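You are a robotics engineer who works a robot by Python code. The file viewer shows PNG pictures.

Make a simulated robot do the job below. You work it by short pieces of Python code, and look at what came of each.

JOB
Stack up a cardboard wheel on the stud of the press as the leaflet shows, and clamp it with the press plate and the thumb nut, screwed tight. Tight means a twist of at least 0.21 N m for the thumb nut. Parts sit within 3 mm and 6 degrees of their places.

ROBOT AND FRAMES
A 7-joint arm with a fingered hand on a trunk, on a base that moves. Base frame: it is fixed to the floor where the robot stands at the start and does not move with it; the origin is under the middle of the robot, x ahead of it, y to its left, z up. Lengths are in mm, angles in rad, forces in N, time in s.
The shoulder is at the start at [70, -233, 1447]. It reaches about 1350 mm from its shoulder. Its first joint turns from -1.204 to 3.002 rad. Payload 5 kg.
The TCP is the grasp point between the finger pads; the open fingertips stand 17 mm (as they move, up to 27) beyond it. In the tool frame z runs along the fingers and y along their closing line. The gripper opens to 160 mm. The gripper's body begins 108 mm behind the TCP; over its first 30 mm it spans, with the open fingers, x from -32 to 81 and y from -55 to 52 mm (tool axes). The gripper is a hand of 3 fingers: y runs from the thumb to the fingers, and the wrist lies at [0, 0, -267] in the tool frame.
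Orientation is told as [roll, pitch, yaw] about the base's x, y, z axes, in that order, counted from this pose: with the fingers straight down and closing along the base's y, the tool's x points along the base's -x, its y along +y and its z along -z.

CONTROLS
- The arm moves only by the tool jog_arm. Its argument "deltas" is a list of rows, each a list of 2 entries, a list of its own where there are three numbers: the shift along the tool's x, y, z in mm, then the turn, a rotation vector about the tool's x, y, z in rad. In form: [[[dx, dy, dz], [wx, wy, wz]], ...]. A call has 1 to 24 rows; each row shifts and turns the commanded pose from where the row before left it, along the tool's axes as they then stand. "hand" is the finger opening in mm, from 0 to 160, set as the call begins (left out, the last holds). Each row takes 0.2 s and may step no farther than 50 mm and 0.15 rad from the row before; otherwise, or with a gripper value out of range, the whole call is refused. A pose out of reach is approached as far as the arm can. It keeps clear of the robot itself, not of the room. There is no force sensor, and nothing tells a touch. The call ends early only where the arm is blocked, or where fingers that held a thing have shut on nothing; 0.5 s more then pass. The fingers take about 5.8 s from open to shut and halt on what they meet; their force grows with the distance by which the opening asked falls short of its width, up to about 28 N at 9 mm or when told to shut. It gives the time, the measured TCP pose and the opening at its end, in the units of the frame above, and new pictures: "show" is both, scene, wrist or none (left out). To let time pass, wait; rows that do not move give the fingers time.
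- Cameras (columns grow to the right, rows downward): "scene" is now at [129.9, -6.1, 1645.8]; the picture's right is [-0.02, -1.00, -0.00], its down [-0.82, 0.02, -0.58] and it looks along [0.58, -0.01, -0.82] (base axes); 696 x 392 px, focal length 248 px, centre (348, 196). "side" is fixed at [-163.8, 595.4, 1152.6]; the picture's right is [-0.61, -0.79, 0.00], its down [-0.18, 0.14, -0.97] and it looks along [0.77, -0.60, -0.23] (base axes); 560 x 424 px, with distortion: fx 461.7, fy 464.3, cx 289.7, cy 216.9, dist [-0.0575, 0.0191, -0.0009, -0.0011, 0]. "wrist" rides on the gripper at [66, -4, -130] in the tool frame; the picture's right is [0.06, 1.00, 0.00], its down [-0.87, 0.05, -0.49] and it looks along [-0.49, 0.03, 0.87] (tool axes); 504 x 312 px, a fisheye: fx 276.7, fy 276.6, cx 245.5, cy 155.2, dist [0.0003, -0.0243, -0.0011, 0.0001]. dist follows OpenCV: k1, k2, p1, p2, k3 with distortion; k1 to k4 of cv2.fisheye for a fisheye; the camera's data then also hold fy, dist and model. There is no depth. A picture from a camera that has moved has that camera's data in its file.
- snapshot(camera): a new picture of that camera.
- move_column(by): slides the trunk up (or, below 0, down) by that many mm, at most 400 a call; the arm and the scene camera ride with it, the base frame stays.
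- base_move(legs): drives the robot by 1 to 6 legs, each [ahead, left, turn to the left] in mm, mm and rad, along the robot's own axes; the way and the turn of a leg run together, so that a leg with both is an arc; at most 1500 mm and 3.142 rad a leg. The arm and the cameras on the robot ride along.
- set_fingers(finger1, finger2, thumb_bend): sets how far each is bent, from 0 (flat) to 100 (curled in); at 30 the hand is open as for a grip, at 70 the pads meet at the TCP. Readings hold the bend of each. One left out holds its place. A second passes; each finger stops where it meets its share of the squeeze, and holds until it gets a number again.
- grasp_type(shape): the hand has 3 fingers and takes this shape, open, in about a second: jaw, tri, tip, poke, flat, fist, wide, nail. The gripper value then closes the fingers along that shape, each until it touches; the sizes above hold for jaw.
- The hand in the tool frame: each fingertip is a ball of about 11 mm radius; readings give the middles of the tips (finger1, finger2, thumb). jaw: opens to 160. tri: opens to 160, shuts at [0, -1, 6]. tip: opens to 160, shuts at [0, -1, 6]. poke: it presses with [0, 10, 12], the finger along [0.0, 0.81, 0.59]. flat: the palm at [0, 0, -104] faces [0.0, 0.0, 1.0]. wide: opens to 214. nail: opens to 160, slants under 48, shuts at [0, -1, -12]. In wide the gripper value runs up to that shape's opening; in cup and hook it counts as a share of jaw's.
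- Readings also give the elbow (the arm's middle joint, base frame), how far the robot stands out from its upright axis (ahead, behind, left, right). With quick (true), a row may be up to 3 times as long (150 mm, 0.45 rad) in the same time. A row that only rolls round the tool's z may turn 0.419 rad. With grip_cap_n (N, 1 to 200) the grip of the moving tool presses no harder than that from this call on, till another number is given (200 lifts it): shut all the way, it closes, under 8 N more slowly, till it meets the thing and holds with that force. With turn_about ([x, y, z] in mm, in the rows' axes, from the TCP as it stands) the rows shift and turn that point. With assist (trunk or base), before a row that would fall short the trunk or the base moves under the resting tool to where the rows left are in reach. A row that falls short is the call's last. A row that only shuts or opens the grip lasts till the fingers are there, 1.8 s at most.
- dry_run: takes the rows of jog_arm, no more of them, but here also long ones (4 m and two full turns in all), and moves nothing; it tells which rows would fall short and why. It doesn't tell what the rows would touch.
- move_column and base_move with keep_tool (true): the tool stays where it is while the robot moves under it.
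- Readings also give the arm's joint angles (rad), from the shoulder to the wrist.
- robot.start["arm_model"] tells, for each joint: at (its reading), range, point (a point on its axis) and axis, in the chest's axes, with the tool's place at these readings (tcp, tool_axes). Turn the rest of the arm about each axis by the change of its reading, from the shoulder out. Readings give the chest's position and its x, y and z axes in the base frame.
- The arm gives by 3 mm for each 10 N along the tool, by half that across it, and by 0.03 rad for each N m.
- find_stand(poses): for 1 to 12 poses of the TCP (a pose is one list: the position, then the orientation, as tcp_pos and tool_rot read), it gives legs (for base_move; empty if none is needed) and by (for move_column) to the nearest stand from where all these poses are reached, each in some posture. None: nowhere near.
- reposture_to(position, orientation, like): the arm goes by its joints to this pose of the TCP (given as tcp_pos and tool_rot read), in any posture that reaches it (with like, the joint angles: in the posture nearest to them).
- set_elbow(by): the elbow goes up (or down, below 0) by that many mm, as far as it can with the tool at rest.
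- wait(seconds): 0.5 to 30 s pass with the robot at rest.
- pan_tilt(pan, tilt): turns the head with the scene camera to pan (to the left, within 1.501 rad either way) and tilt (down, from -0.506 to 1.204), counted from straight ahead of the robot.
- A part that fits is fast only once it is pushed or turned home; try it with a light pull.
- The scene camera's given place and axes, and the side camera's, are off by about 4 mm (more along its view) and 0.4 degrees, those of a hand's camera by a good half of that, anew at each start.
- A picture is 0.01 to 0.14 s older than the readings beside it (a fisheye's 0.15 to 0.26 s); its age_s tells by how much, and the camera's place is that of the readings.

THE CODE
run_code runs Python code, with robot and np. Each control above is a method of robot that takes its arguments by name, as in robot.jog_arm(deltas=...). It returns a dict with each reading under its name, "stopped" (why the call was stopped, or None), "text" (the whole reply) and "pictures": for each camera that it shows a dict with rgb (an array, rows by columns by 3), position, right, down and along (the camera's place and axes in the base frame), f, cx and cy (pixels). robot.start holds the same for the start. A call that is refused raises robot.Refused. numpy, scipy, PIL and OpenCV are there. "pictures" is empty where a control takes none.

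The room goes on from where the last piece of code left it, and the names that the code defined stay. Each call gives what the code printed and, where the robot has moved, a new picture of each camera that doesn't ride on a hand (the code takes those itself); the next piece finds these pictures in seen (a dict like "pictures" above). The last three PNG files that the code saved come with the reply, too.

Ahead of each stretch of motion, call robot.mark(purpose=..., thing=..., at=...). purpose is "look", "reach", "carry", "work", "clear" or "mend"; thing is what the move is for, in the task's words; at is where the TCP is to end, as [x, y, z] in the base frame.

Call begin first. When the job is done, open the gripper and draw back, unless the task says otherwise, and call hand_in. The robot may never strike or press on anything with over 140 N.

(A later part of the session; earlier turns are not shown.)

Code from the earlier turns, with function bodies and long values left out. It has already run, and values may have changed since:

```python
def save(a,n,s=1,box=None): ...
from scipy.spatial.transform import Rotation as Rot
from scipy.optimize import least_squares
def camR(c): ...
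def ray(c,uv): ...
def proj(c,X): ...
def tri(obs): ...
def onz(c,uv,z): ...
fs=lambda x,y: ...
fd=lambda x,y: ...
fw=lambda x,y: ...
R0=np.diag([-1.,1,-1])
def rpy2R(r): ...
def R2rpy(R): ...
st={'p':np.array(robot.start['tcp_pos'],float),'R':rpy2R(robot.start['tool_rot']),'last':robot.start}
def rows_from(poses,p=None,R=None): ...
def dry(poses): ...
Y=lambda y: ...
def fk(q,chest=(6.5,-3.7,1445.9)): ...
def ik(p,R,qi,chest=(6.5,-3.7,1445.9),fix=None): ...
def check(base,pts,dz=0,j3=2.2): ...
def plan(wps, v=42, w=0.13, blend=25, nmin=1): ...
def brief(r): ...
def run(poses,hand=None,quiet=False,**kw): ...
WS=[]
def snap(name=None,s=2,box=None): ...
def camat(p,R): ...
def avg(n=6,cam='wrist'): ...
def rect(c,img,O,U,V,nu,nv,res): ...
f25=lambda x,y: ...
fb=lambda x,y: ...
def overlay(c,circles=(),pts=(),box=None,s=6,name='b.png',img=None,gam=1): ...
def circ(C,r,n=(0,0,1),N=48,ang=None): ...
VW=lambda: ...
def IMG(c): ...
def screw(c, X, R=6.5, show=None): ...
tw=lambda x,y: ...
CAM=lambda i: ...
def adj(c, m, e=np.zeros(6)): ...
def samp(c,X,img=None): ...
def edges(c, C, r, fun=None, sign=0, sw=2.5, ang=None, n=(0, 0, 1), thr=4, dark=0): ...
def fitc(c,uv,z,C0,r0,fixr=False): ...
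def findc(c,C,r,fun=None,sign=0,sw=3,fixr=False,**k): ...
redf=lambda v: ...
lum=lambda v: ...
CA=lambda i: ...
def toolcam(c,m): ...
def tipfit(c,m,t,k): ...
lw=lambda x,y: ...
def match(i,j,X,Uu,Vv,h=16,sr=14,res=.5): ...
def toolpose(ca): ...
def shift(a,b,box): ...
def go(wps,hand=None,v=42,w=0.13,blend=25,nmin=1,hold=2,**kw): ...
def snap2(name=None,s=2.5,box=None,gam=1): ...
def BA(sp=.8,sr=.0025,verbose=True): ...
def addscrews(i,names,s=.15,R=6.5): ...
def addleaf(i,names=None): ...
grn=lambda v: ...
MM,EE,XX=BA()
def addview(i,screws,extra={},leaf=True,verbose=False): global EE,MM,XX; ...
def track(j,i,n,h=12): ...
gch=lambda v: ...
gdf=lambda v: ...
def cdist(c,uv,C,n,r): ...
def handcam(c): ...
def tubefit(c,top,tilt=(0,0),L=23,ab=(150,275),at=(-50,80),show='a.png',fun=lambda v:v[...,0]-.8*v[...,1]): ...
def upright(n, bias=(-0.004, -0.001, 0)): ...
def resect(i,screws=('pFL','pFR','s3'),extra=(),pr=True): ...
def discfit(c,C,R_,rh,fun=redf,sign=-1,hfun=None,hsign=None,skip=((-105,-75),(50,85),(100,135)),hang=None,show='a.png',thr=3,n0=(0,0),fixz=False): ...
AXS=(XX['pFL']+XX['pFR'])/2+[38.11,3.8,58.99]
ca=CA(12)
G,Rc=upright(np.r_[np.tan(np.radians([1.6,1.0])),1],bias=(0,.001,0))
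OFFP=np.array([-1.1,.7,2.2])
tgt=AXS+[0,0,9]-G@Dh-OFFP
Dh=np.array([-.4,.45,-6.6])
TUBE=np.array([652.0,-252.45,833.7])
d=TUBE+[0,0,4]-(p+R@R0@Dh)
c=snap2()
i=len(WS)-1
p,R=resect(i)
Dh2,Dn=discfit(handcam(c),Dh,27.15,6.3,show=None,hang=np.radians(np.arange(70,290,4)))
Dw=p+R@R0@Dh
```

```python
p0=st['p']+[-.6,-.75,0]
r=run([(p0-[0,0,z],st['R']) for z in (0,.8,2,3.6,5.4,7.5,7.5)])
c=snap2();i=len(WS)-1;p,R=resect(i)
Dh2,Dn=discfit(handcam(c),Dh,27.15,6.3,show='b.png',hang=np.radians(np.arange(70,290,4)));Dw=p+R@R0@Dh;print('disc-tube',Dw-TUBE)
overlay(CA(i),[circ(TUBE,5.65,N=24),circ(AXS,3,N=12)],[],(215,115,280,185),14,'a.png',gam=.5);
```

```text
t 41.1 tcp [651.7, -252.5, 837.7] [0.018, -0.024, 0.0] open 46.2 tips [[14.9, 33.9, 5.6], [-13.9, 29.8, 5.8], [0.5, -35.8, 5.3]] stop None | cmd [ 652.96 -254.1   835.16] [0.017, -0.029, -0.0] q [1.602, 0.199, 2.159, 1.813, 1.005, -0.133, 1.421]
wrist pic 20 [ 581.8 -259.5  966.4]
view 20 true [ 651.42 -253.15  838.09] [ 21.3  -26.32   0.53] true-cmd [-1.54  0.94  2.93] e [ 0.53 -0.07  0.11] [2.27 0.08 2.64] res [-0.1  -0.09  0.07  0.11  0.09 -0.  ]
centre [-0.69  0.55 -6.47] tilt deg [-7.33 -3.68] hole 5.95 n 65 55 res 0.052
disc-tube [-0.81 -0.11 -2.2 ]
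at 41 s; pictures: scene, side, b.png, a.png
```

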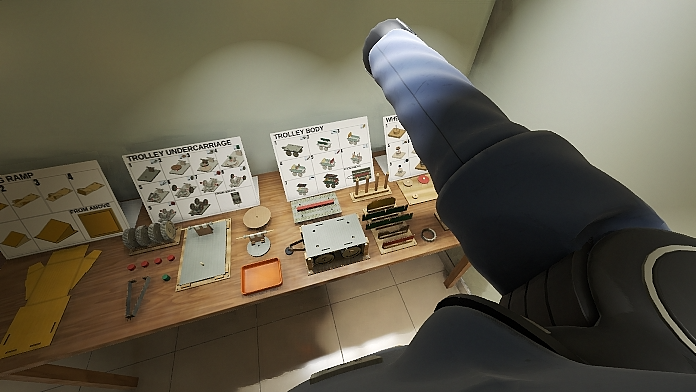

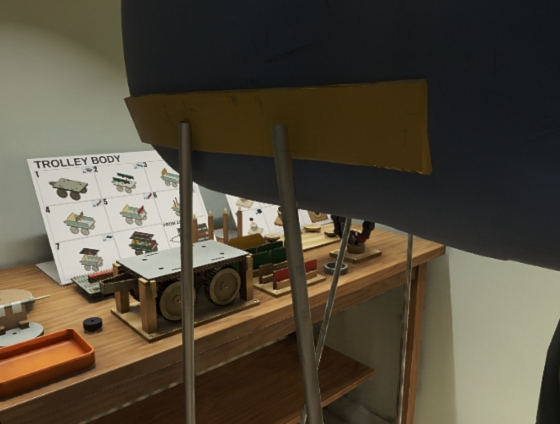

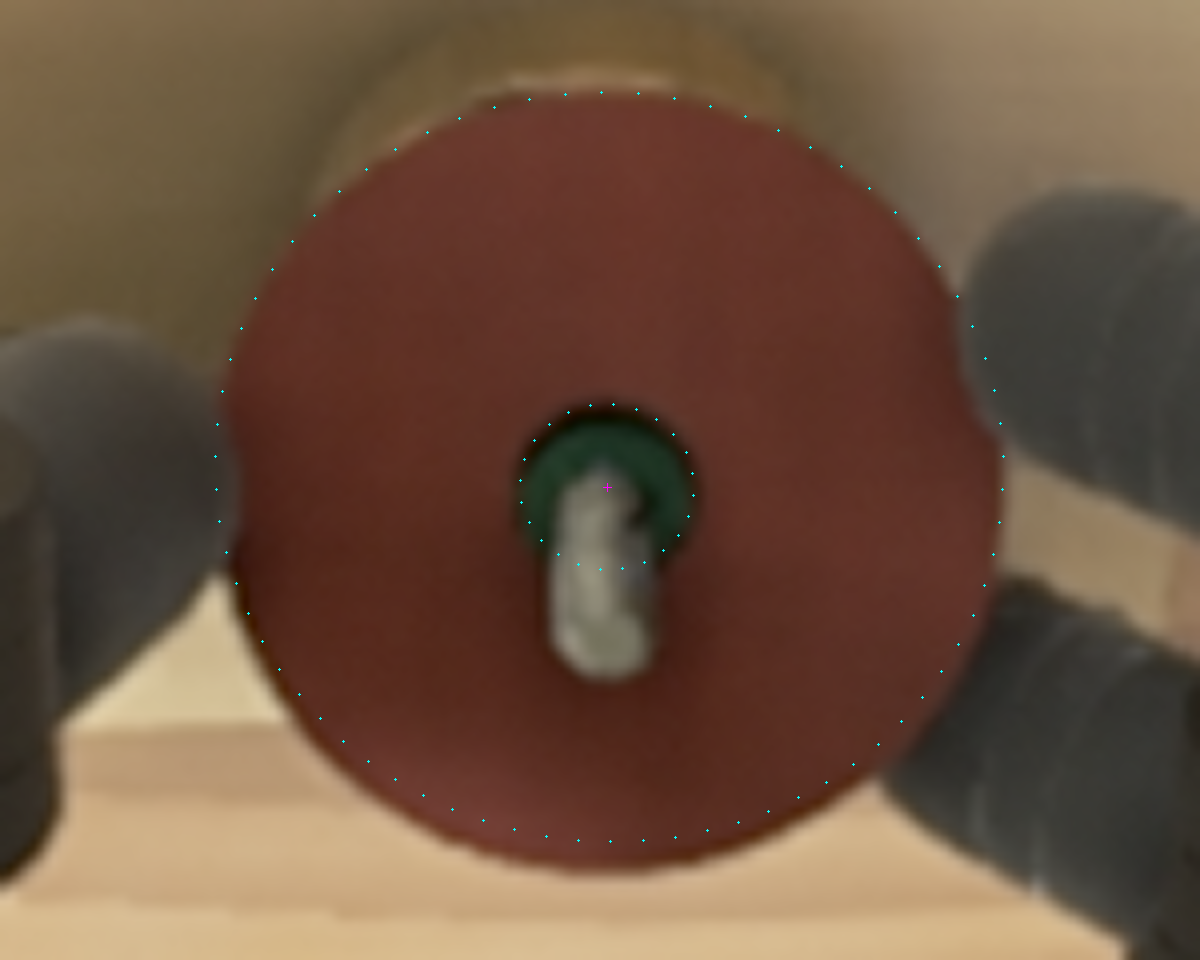

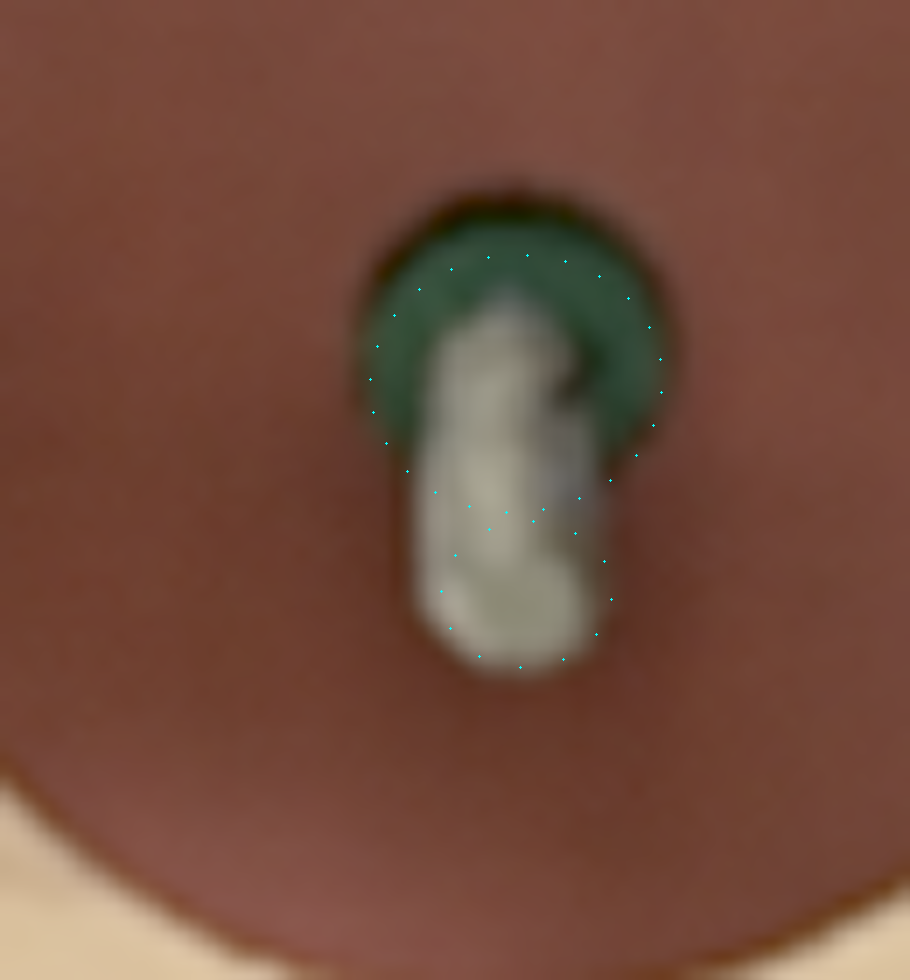

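```python
Dh2,Dn=discfit(handcam(c),[-.5,.5,-4],27.15,6.3,show='b.png',hang=np.radians(np.arange(70,290,4)),n0=(-.25,-.1),skip=((-105,-75),(100,135)))
Dw=p+R@R0@Dh2;print(Dw,Dw-TUBE,np.degrees(R@R0@Dn)[:2])
print(findc(CA(i),TUBE-[1,0,0],5.65,lambda v:v[...,1],-1,sw=1.5,ang=np.radians(np.arange(80,280,4)),thr=2)[:4])
for j in (17,18,19):
    discfit(handcam(WS[j]),Dh,27.3,6.3,fun=lambda v:v[...,1],sign=1,hfun=redf,hsign=1,show=None,hang=np.radians(np.arange(70,290,4)))
s=avg(6,'side');save(255*(s/255)**.7,'a.png',14,(320,205,390,265))
```

```text
centre [-0.98  0.43 -4.97] tilt deg [-12.37  -7.5 ] hole 6.07 n 78 55 res 0.058
[ 650.57 -252.62  833.11] [-1.43 -0.17 -0.59] [-13.44  -8.46]
(array([ 650.75, -252.64,  833.7 ]), np.float64(5.502576712249141), 50, 0.08006288549032492)
centre [-1.07  0.52 -6.85] tilt deg [-1.71  1.02] hole 5.77 n 106 55 res 0.119
centre [-0.62  0.51 -7.79] tilt deg [-2.33  0.79] hole 5.64 n 105 41 res 0.112
centre [-0.73  0.55 -7.41] tilt deg [-1.84  0.8 ] hole 5.71 n 102 55 res 0.099
at 41 s; pictures: b.png, a.png
```

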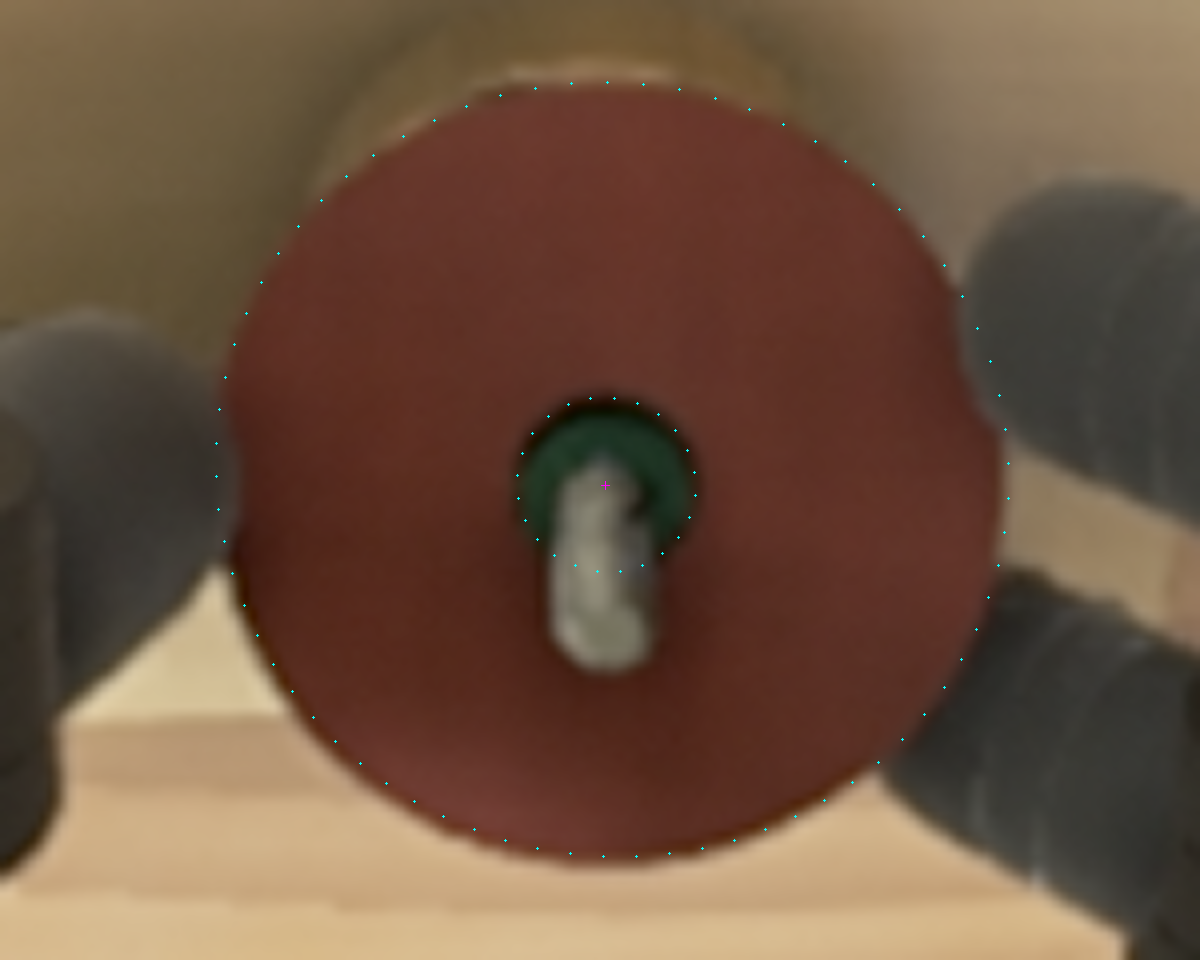

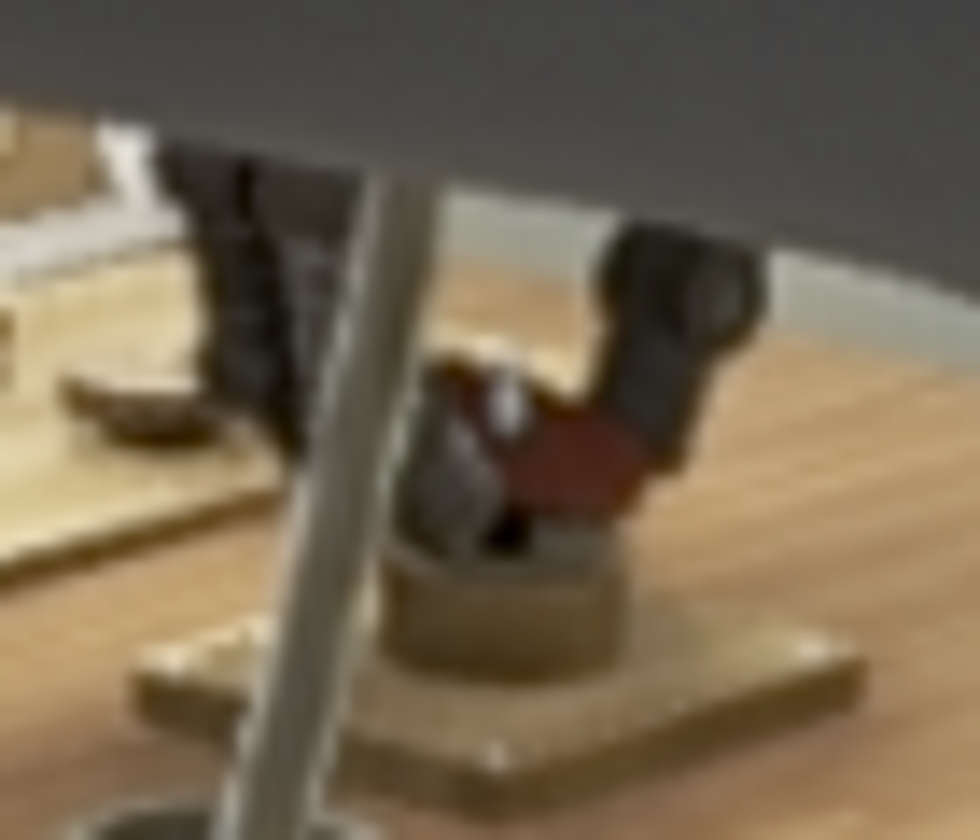

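```python
robot.mark(purpose='mend',thing='first red disc',at=[652,-253,832])
nw=R@R0@Dn
def about(C,rv,shift,n):
    out=[]
    for s in np.linspace(0,1,n+1)[1:]:
        s2=s*s*(3-2*s);Q=Rot.from_rotvec(np.array(rv)*s2).as_matrix()
        out.append((C+Q@(st['p']-C)+np.array(shift)*min(1,2*s),Q@st['R']))
    return out
a=np.cross(nw,[0,0,1.]);rv=a/np.linalg.norm(a)*np.arcsin(np.linalg.norm(a))*.85
Cc=st['p']+(Dw-p)-[0,0,1]
pl=about(Cc,rv,[1.0,0,0],6);r=run(pl+[pl[-1]]*2)
c=snap2();i=len(WS)-1;p,R=resect(i)
Dh2,Dn=discfit(handcam(c),Dh2,27.15,6.3,show='b.png',hang=np.radians(np.arange(70,290,4)),n0=(-.22,-.13),skip=((-105,-75),(100,135)))
Dw=p+R@R0@Dh2;print(Dw,Dw-TUBE,np.degrees(R@R0@Dn)[:2])
overlay(CA(i),[circ(TUBE,5.65,N=24),circ(AXS,3,N=12)],[],(215,115,280,185),14,'a.png',gam=.5);
```

```text
t 42.8 tcp [654.0, -252.2, 836.9] [-0.108, 0.173, -0.009] open 45.8 tips [[14.9, 33.9, 5.6], [-14.6, 28.2, 5.5], [0.5, -35.8, 5.3]] stop None | cmd [ 655.14 -253.35  834.89] [-0.111, 0.173, -0.01] q [1.559, 0.091, 2.124, 1.745, 0.916, 0.068, 1.587]
wrist pic 21 [ 611.1 -241.4  976.5]
view 21 true [ 654.22 -252.72  836.7 ] [-109.7   173.07   -8.01] true-cmd [-0.92  0.64  1.81] e [ 0.87 -0.29 -0.52] [ 1.97 -0.35  1.37] res [-0.14  0.04  0.1   0.02  0.08 -0.05]
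centre [-1.29  0.55 -4.26] tilt deg [-18.08  -9.42] hole 6.06 n 100 55 res 0.058
[ 652.22 -252.62  832.69] [ 0.22 -0.17 -1.01] [-7.39 -2.86]
at 43 s; pictures: scene, side, b.png, a.png
```

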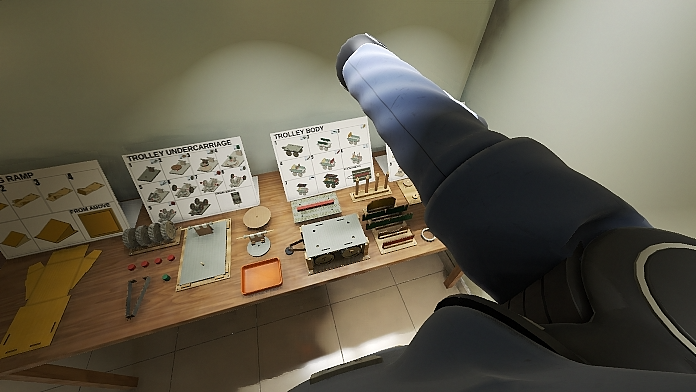

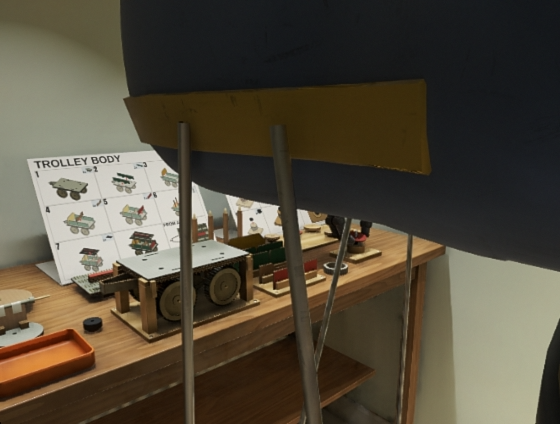

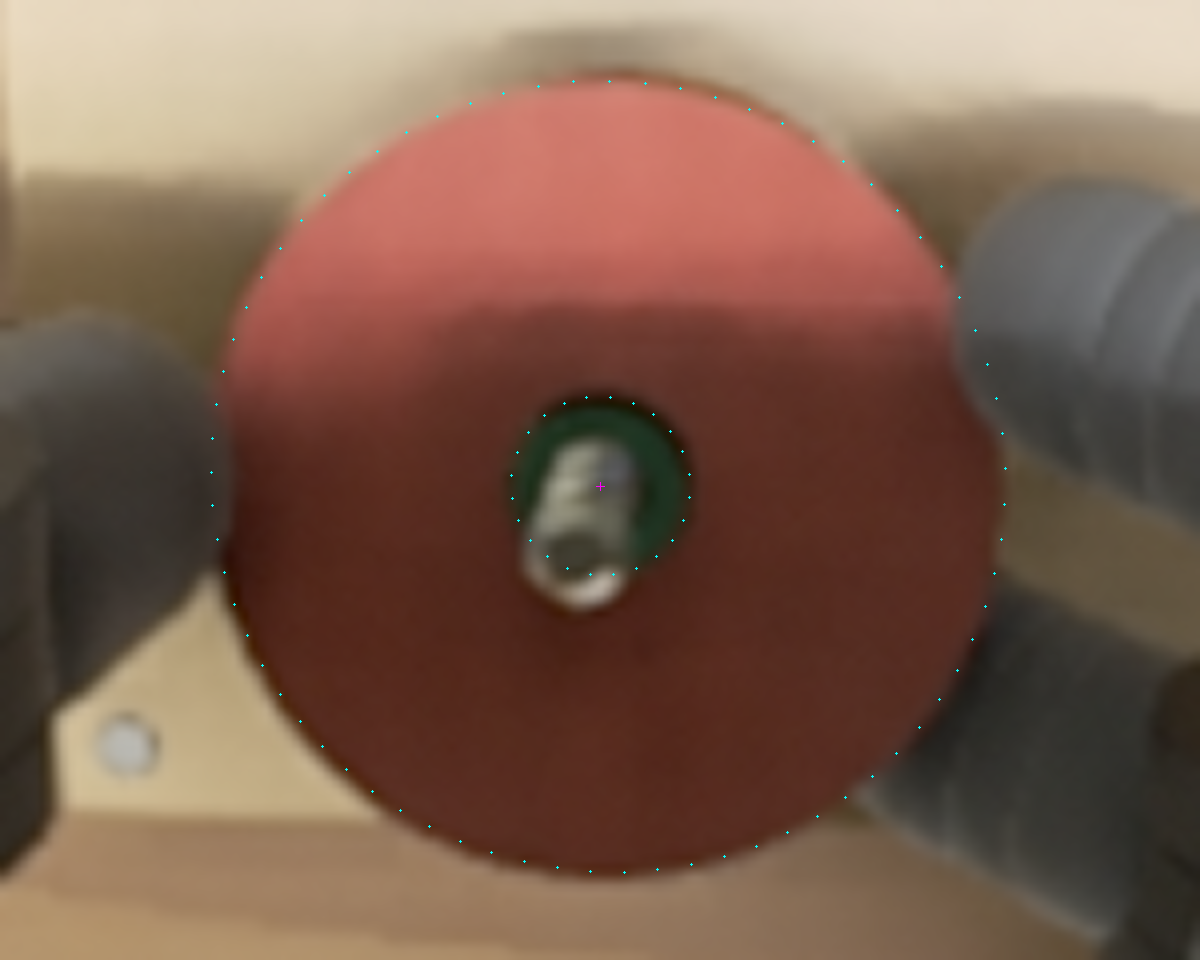

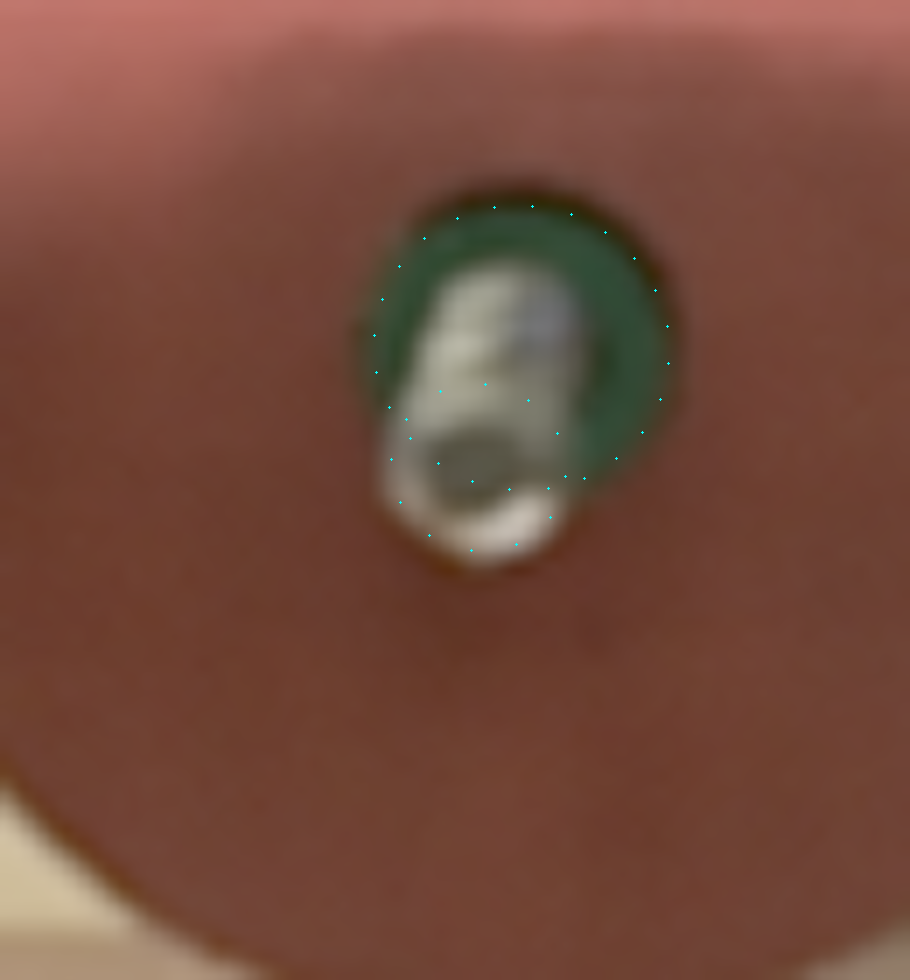

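```python
robot.mark(purpose='carry',thing='first red disc',at=[654,-253,826])
p0=st['p']+[-.1,-.1,0]
r=run([(p0-[0,0,z],st['R']) for z in (1,3,5.5,7,7)])
c=snap2();i=len(WS)-1;p,R=resect(i,('pFL','pFR','s3','pBR'))
Dh2,Dn=discfit(handcam(c),Dh2,27.15,6.3,show='b.png',hang=np.radians(np.arange(70,290,4)),n0=(-.3,-.16),skip=((-105,-75),(100,135)))
Dw=p+R@R0@Dh2;print(Dw,Dw-TUBE,np.degrees(R@R0@Dn)[:2])
s=avg(6,'side');save(255*(s/255)**.7,'a.png',14,(320,205,390,265))
```

```text
t 44.1 tcp [654.8, -251.7, 830.6] [-0.108, 0.173, -0.009] open 46.9 tips [[14.9, 33.9, 5.6], [-14.1, 28.6, 5.5], [0.5, -35.8, 5.3]] stop None | cmd [ 655.04 -253.45  827.89] [-0.111, 0.173, -0.01] q [1.552, 0.093, 2.131, 1.738, 0.913, 0.061, 1.592]
wrist pic 22 [ 611.1 -240.1  969.2]
view 22 true [ 654.14 -252.93  830.65] [-109.53  172.13   -7.44] true-cmd [-0.9   0.52  2.76] e [ 0.65 -1.86  0.69] [ 1.92 -0.22  1.57] res [-0.14  0.08  0.14  0.02  0.17 -0.12 -0.1   0.01]
centre [-1.25  0.58 -4.12] tilt deg [-20.35  -9.48] hole 6.18 n 105 55 res 0.072
[ 652.2  -252.79  826.77] [ 0.2  -0.34 -6.93] [-9.45 -2.87]
at 44 s; pictures: scene, side, b.png, a.png
```

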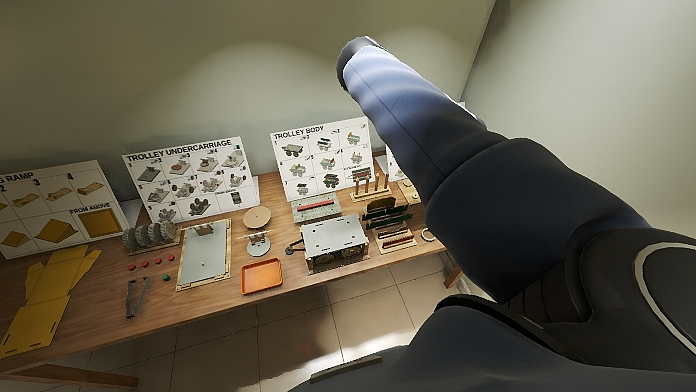

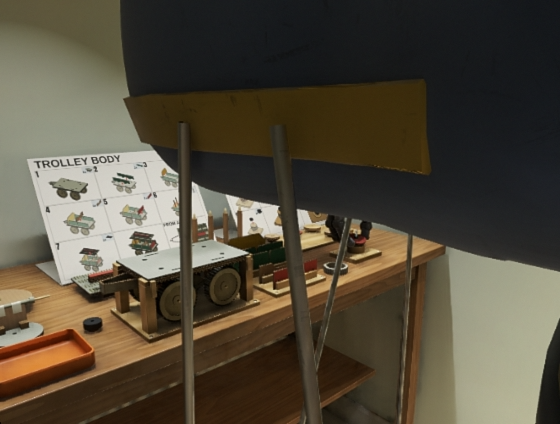

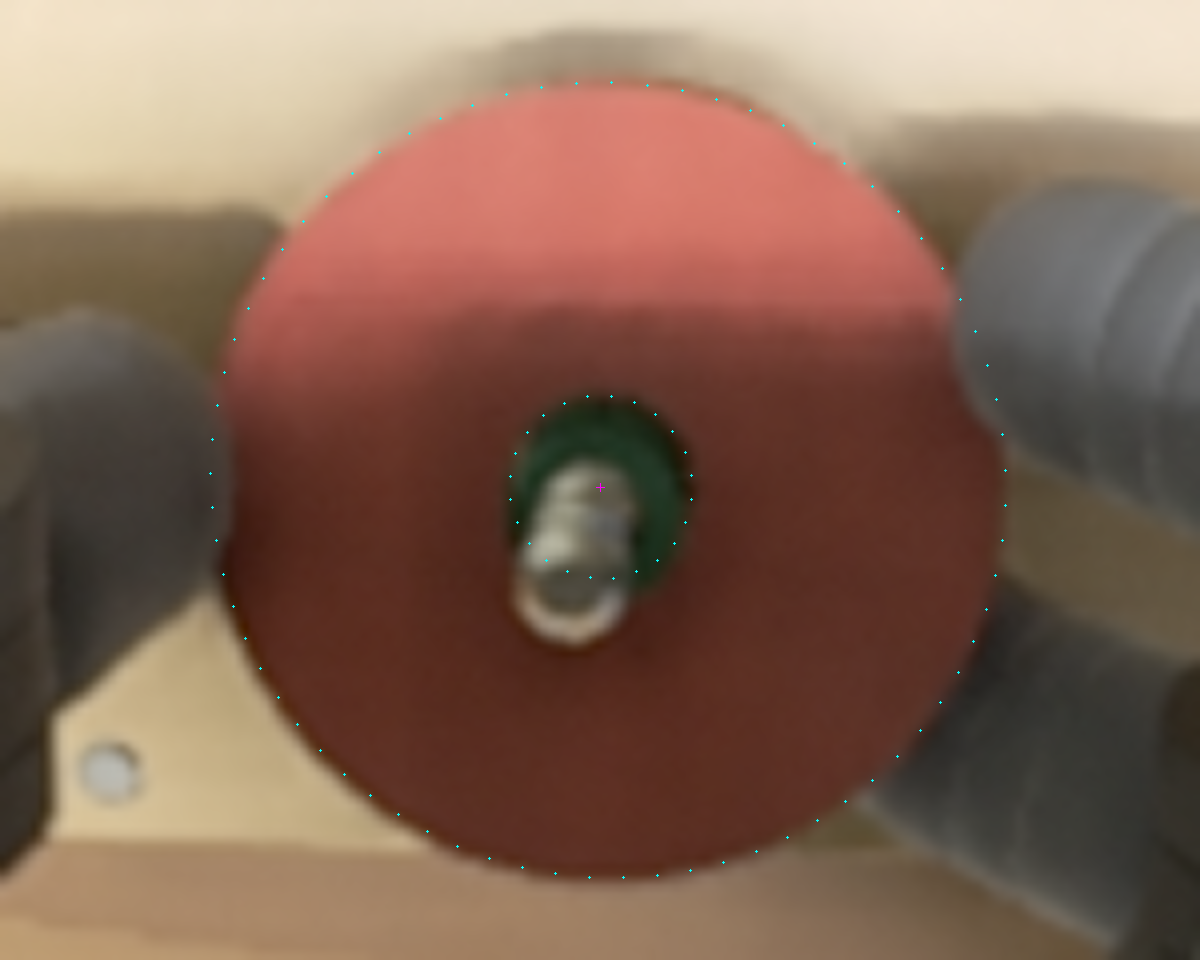

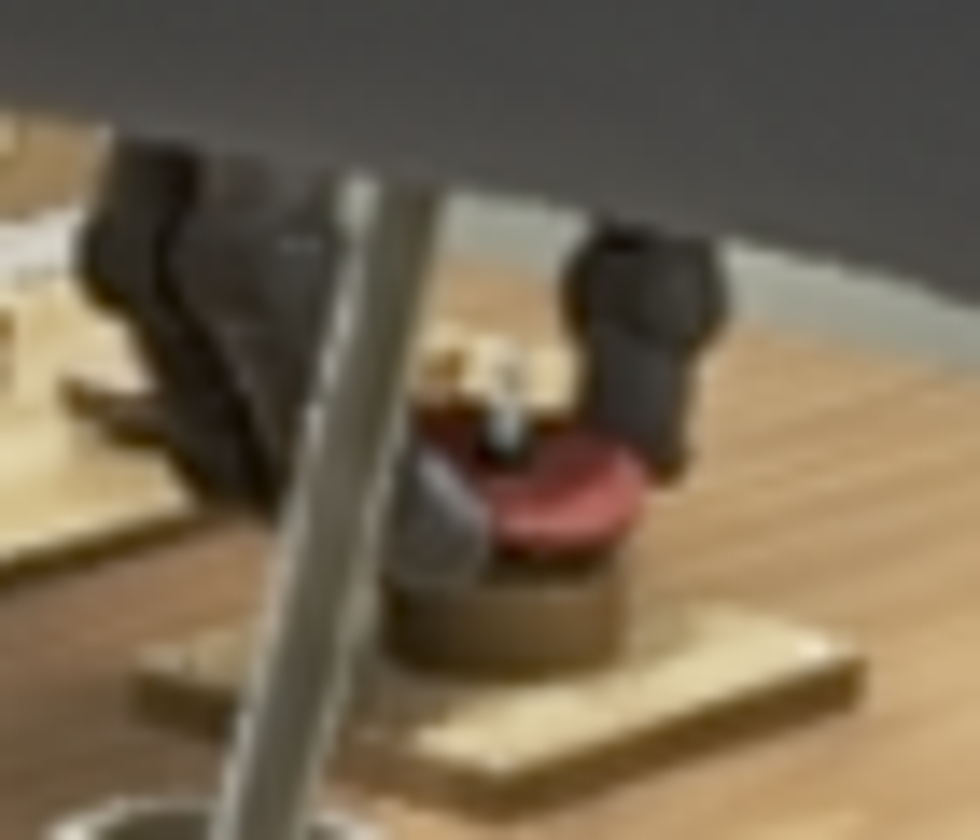

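```python
robot.mark(purpose='clear',thing='first red disc',at=[654,-253,828])
r=run([(st['p']-[0,0,2],st['R'])]*4,hand=60)
c=snap2();i=len(WS)-1;p,R=resect(i,('pFL','pFR','s3','pBR'))
Dw,Dn=discfit(CA(i),[652,-252.8,813.5],27.15,6.3,show='b.png',hang=np.radians(np.arange(70,270,4)),skip=())
s=avg(6,'side');save(255*(s/255)**.7,'a.png',14,(320,205,390,265))
```

```text
t 45.4 tcp [653.1, -251.7, 827.7] [-0.108, 0.173, -0.009] open 60.1 tips [[14.7, 40.3, 5.5], [-15.3, 40.0, 5.6], [0.3, -41.9, 4.5]] stop None | cmd [ 655.04 -253.45  825.89] [-0.111, 0.173, -0.01] q [1.548, 0.093, 2.133, 1.737, 0.911, 0.059, 1.593]
wrist pic 23 [ 611.9 -239.4  965.8]
view 23 true [ 653.66 -252.23  827.56] [-109.74  173.73   -7.43] true-cmd [-1.38  1.22  1.67] e [-0.41 -1.83  1.07] [0.89 0.29 1.93] res [-0.08  0.07  0.28 -0.01  0.11 -0.18 -0.28  0.06]
centre [ 651.11 -253.91  813.53] tilt deg [ 0.19 -0.62] hole 6.11 n 144 50 res 0.056
at 45 s; pictures: scene, side, b.png, a.png
```

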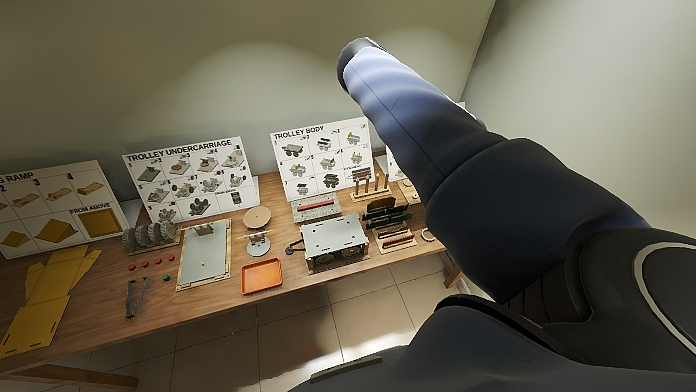

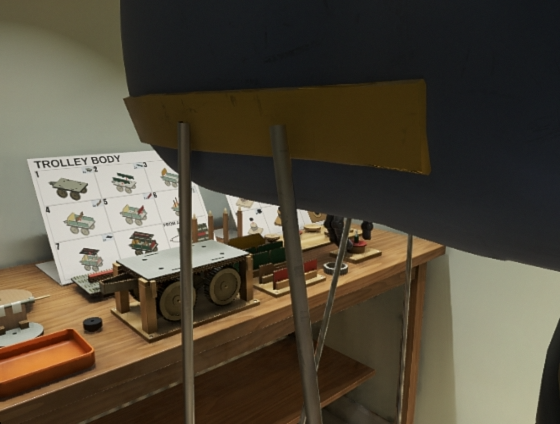

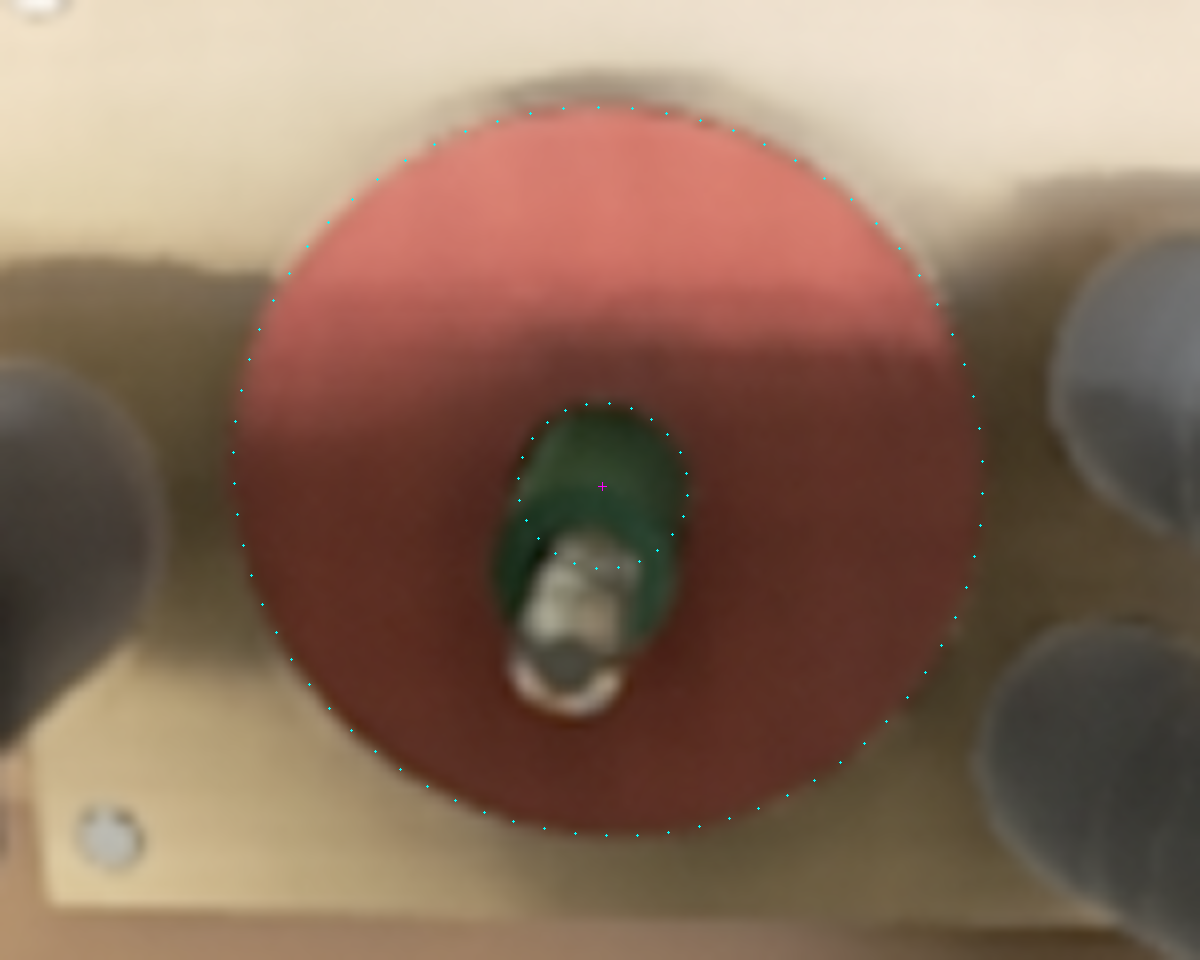

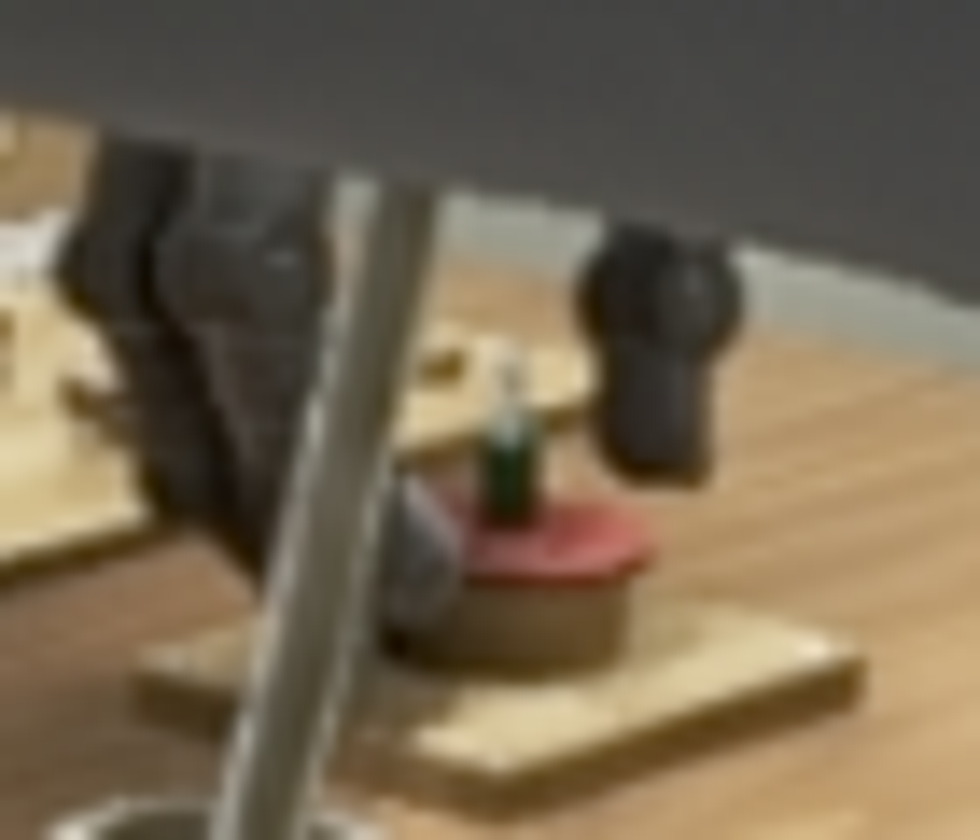

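```python
ca=CA(23);u=proj(ca,TUBE).round().astype(int)
T1=findc(ca,[651.3,-253.5,833.7],5.65,redf,1,sw=1.5,ang=np.radians(np.r_[np.arange(35,85,3),np.arange(-110,-60,3)]))[:4];print(T1)
overlay(ca,[circ(T1[0],5.65,N=24),circ(AXS,3,N=12)],[],(u[0]-25,u[1]-28,u[0]+25,u[1]+25),14,'b.png',gam=.5)
robot.mark(purpose='reach',thing='first cardboard core',at=[807.5,-310.5,807])
tg=np.array([807.5,-309.4-1.0,829])-[-1.3,.9,1.6]
r=go([(st['p']+[0,0,52],None),(tg+[-28,10,35],Y(.08)),(tg,Y(.08))],hand=54,v=36,blend=15)
c=snap2('a.png',gam=.8)
```

```text
(array([ 651.79, -253.56,  833.7 ]), np.float64(5.751184816273192), 34, 0.030457609071541825)
t 47.8 tcp [808.0, -309.8, 830.0] [0.002, -0.002, 0.079] open 53.7 tips [[14.7, 36.3, 6.1], [-15.4, 37.3, 6.0], [-0.1, -39.3, 5.4]] stop None | cmd [ 808.8 -311.3  827.4] [0.0, 0.0, 0.08] q [1.569, 0.298, 2.159, 1.368, 0.99, 0.103, 1.614]
wrist pic 24 [ 741.9 -318.6  960.4]
at 48 s; pictures: scene, side, b.png, a.png
```

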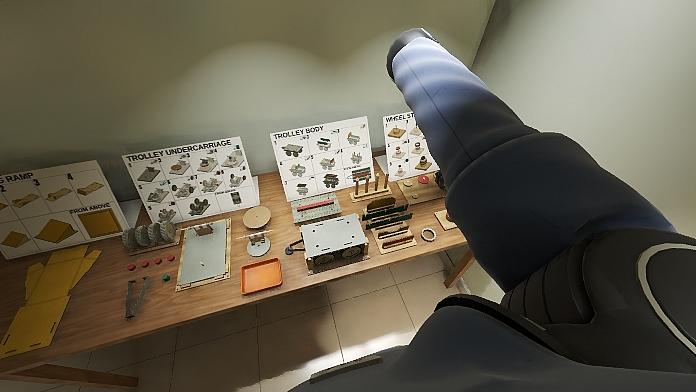

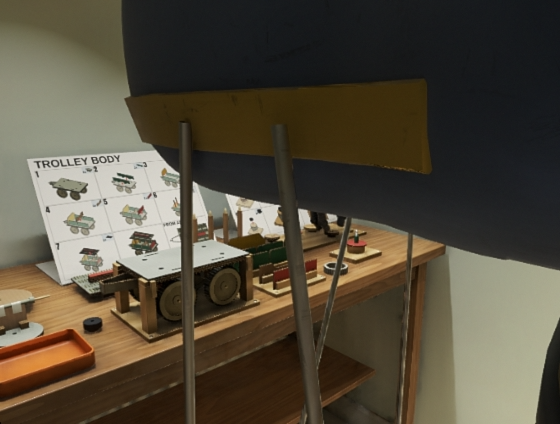

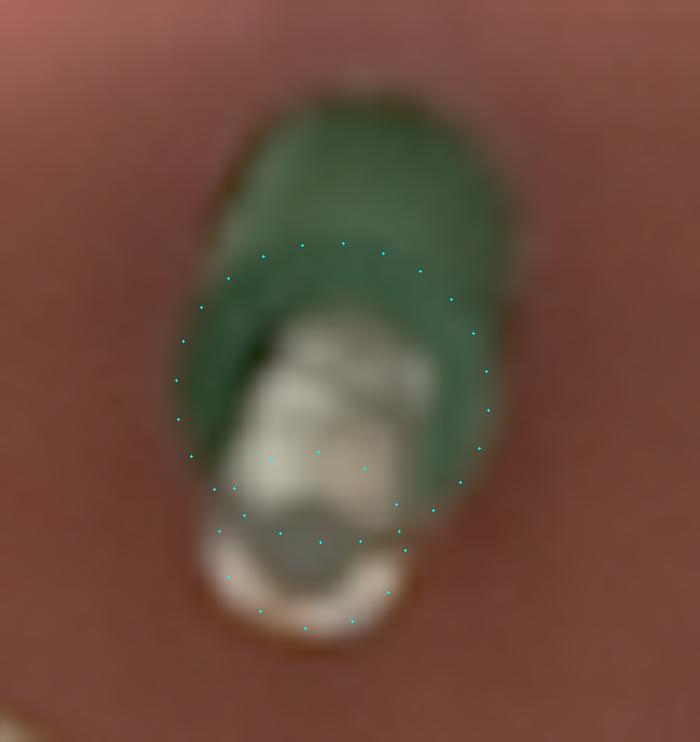

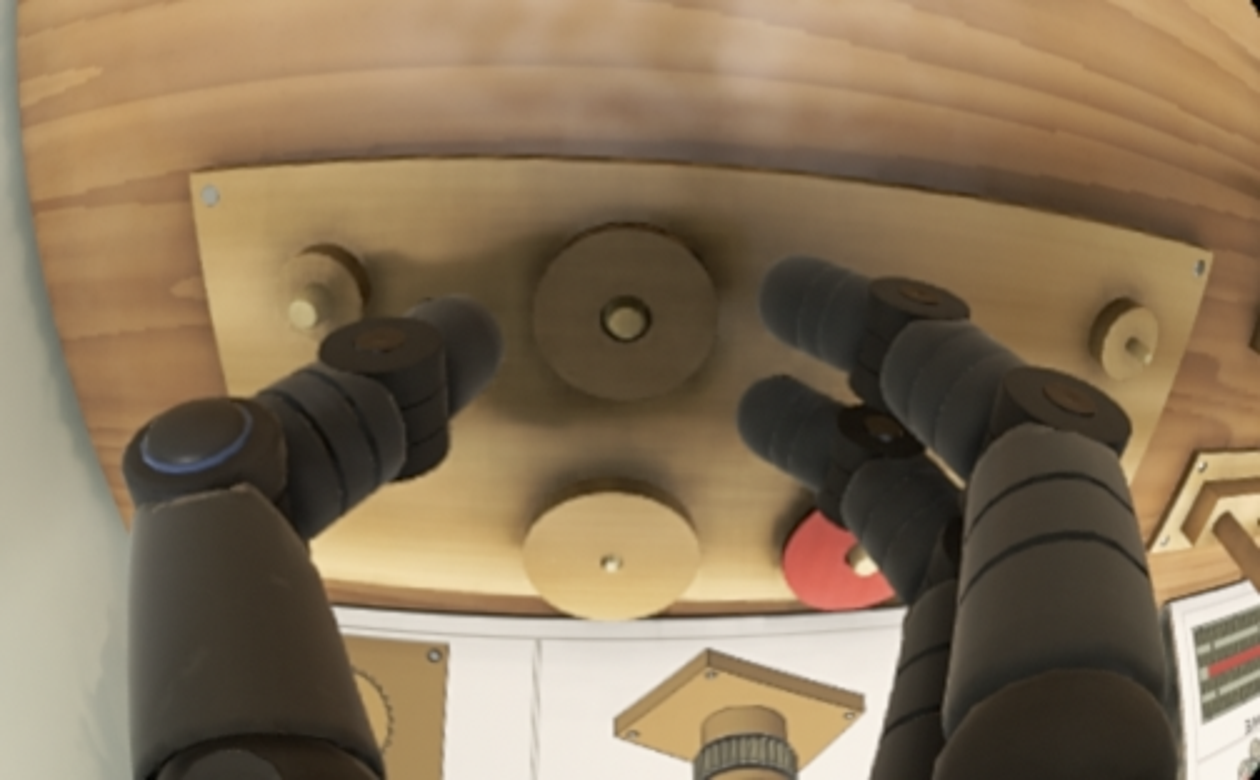

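```python
TUBE=np.array([651.6,-253.5,833.7]);AXS=np.array([651.85,-252.95,850.])
i=24
p,R=resect(i,('tFR','tFL'),[(XX['rR'],f25(304,313)),(XX['s2'],f25(1202,467))])
def multifit(vs,C,R_,fun=None,sign=0,ang=None,dark=0):
    x=np.r_[C,R_]
    for sw in (2,1.2,.8):
        E=[edges(CA(j),x[:3],x[3],fun,sign,sw,ang,thr=2,dark=dark) for j in vs]
        f=lambda x:np.concatenate([cdist(CA(j),e,x[:3],np.array([0,0,1.]),x[3]) for j,e in zip(vs,E)])
        s=least_squares(f,x,loss='cauchy',f_scale=.2);x=s.x
    print(x,np.median(abs(s.fun)).round(3));return x
xc=multifit((3,4,5,24),[807.5,-309.4,804],22.7)
xl=multifit((1,3,4,5,6),[871.8,-138.6,804],22.7)
xp=multifit((1,8,13,24),[888,-302,805],26)
for j in (24,): print(findc(CA(j),xc[:3],22.7,sw=1.5,thr=1.5)[:4],findc(CA(j),xc[:3],6.3,lum,1,sw=1,thr=2)[:4])
ims=[]
for j,x in((4,xc),(24,xc),(24,xp)):
    ca=CA(j);u=proj(ca,x[:3]).round().astype(int)
    ims.append(overlay(ca,[circ(x[:3],x[3]),circ(x[:3]-[0,0,7],x[3])],[],(u[0]-42,u[1]-42,u[0]+42,u[1]+42),6,None,gam=.6))
save(np.hstack(ims),'a.png')
```

```text
view 24 true [ 807.05 -309.59  828.71] [ 2.28 -2.27 82.06] true-cmd [-1.75  1.71  1.31] e [-0.3  -0.28 -1.55] [1.07 1.1  2.14] res [ 0.21 -0.5  -0.32  0.73 -0.17  0.19 56.62 -3.21]
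[ 807.66 -309.34  804.53   22.58] 0.194
[ 872.28 -138.44  804.02   22.61] 0.212
[ 887.65 -301.77  804.18   27.14] 0.208
(array([ 807.47, -309.44,  804.53]), np.float64(22.60412921492731), 111, 0.08949915672609166) (array([ 807.53, -309.47,  804.53]), np.float64(6.321638503882431), 120, 0.06265101476776458)
at 48 s; pictures: a.png
```

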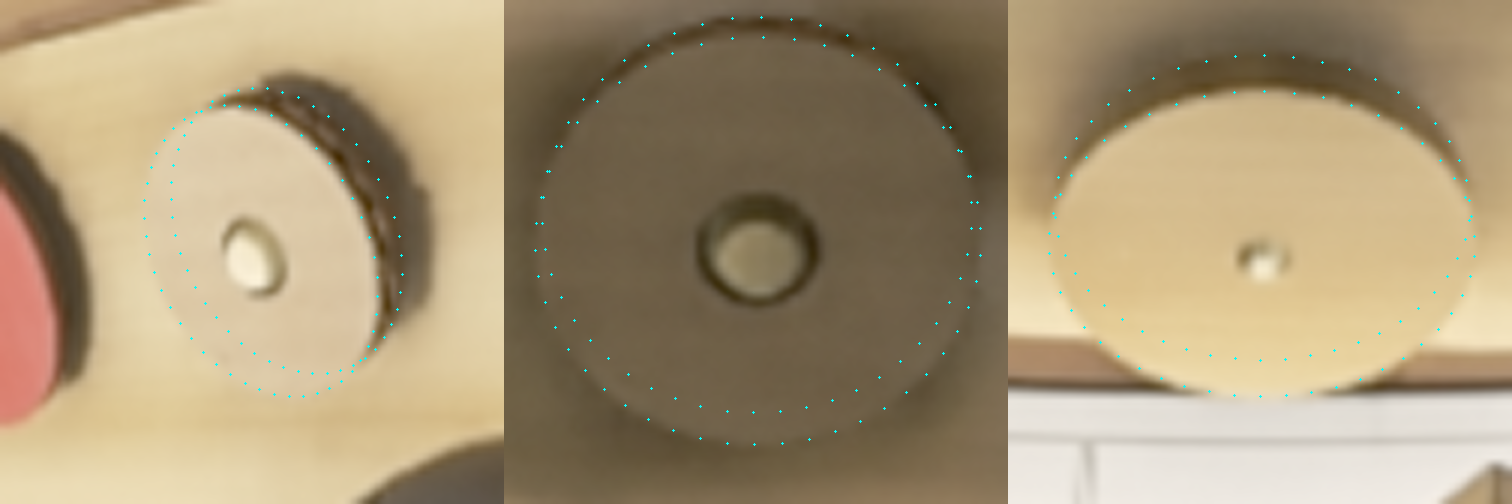

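```python
p,R=resect(24,('tFR','tFL'),[(XX['rR'],f25(304,313))])
Cc=findc(CA(24),[807.5,-309.4,804.2],22.6,sw=1.5,thr=1.5);print(Cc[:4]);Cc=Cc[0]
d=np.array([Cc[0]+.4,Cc[1]-1.0,809.3])-p
r=go([(st['p']+d,Y(.08))],v=12,hold=1)
c=snap2();i=len(WS)-1;p,R=resect(i,('tFR','tFL')) if proj(CA(i),XX['tFL'])[0]<495 else resect(i,('tFR',),[(Cc,proj(CA(i),findc(CA(i),Cc,6.3,lum,1,sw=2)[0]))])
dh=R0@R.T@(Cc-p);print('core in hand',dh)
discfit(handcam(c),dh,22.6,6.3,None,0,lum,1,show='b.png',thr=1.5)
r=run([(st['p'],st['R'])]*4,hand=0,grip_cap_n=12)
c=snap2();Dh,Dn=discfit(handcam(c),dh,22.6,6.3,None,0,lum,1,thr=1.5,skip=((-110,-70),(40,85),(95,140)))
```

```text
view 24 true [ 807.22 -309.55  828.72] [ 1.7  -2.34 79.04] true-cmd [-1.58  1.75  1.32] e [-0.18  0.03 -1.54] [ 0.5   0.98 -0.89] res [ 0.2  -0.27 -0.07 -0.04 -0.13  0.26]
(array([ 807.79, -309.4 ,  804.2 ]), np.float64(22.655962329995507), 110, 0.09113365639212034)
t 49.0 tcp [808.8, -312.0, 809.7] [0.002, -0.002, 0.079] open 53.7 tips [[14.7, 36.3, 6.1], [-15.4, 37.3, 6.0], [-0.1, -39.3, 5.4]] stop None | cmd [ 809.77 -312.14  807.98] [0.0, 0.0, 0.08] q [1.541, 0.309, 2.178, 1.339, 0.976, 0.096, 1.627]
wrist pic 25 [ 743.1 -319.7  940.2]
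view 25 true [ 808.46 -310.91  809.59] [ 0.39 -1.98 77.77] true-cmd [-1.31  1.24  1.61] e [-0.12  0.03 -0.44] [ 0.96  0.8  -0.87] res [ 0.01 -0.02 -0.02  0.01]
core in hand [-0.56  1.55 -5.39]
centre [-0.75  1.53 -5.16] tilt deg [ 0.03 -0.09] hole 6.23 n 106 120 res 0.042
t 50.8 tcp [808.8, -312.0, 809.6] [0.002, -0.002, 0.079] open 36.3 tips [[15.0, 29.6, 6.5], [-15.7, 28.1, 5.5], [-0.5, -28.7, 5.0]] stop None | cmd [ 809.77 -312.14  807.98] [0.0, 0.0, 0.08] q [1.541, 0.309, 2.178, 1.339, 0.976, 0.094, 1.627]
wrist pic 26 [ 743.  -319.7  940.1]
centre [-0.98  2.44 -3.93] tilt deg [-0.16  1.19] hole 6.25 n 92 120 res 0.063
at 51 s; pictures: scene, side, b.png, a.png
```

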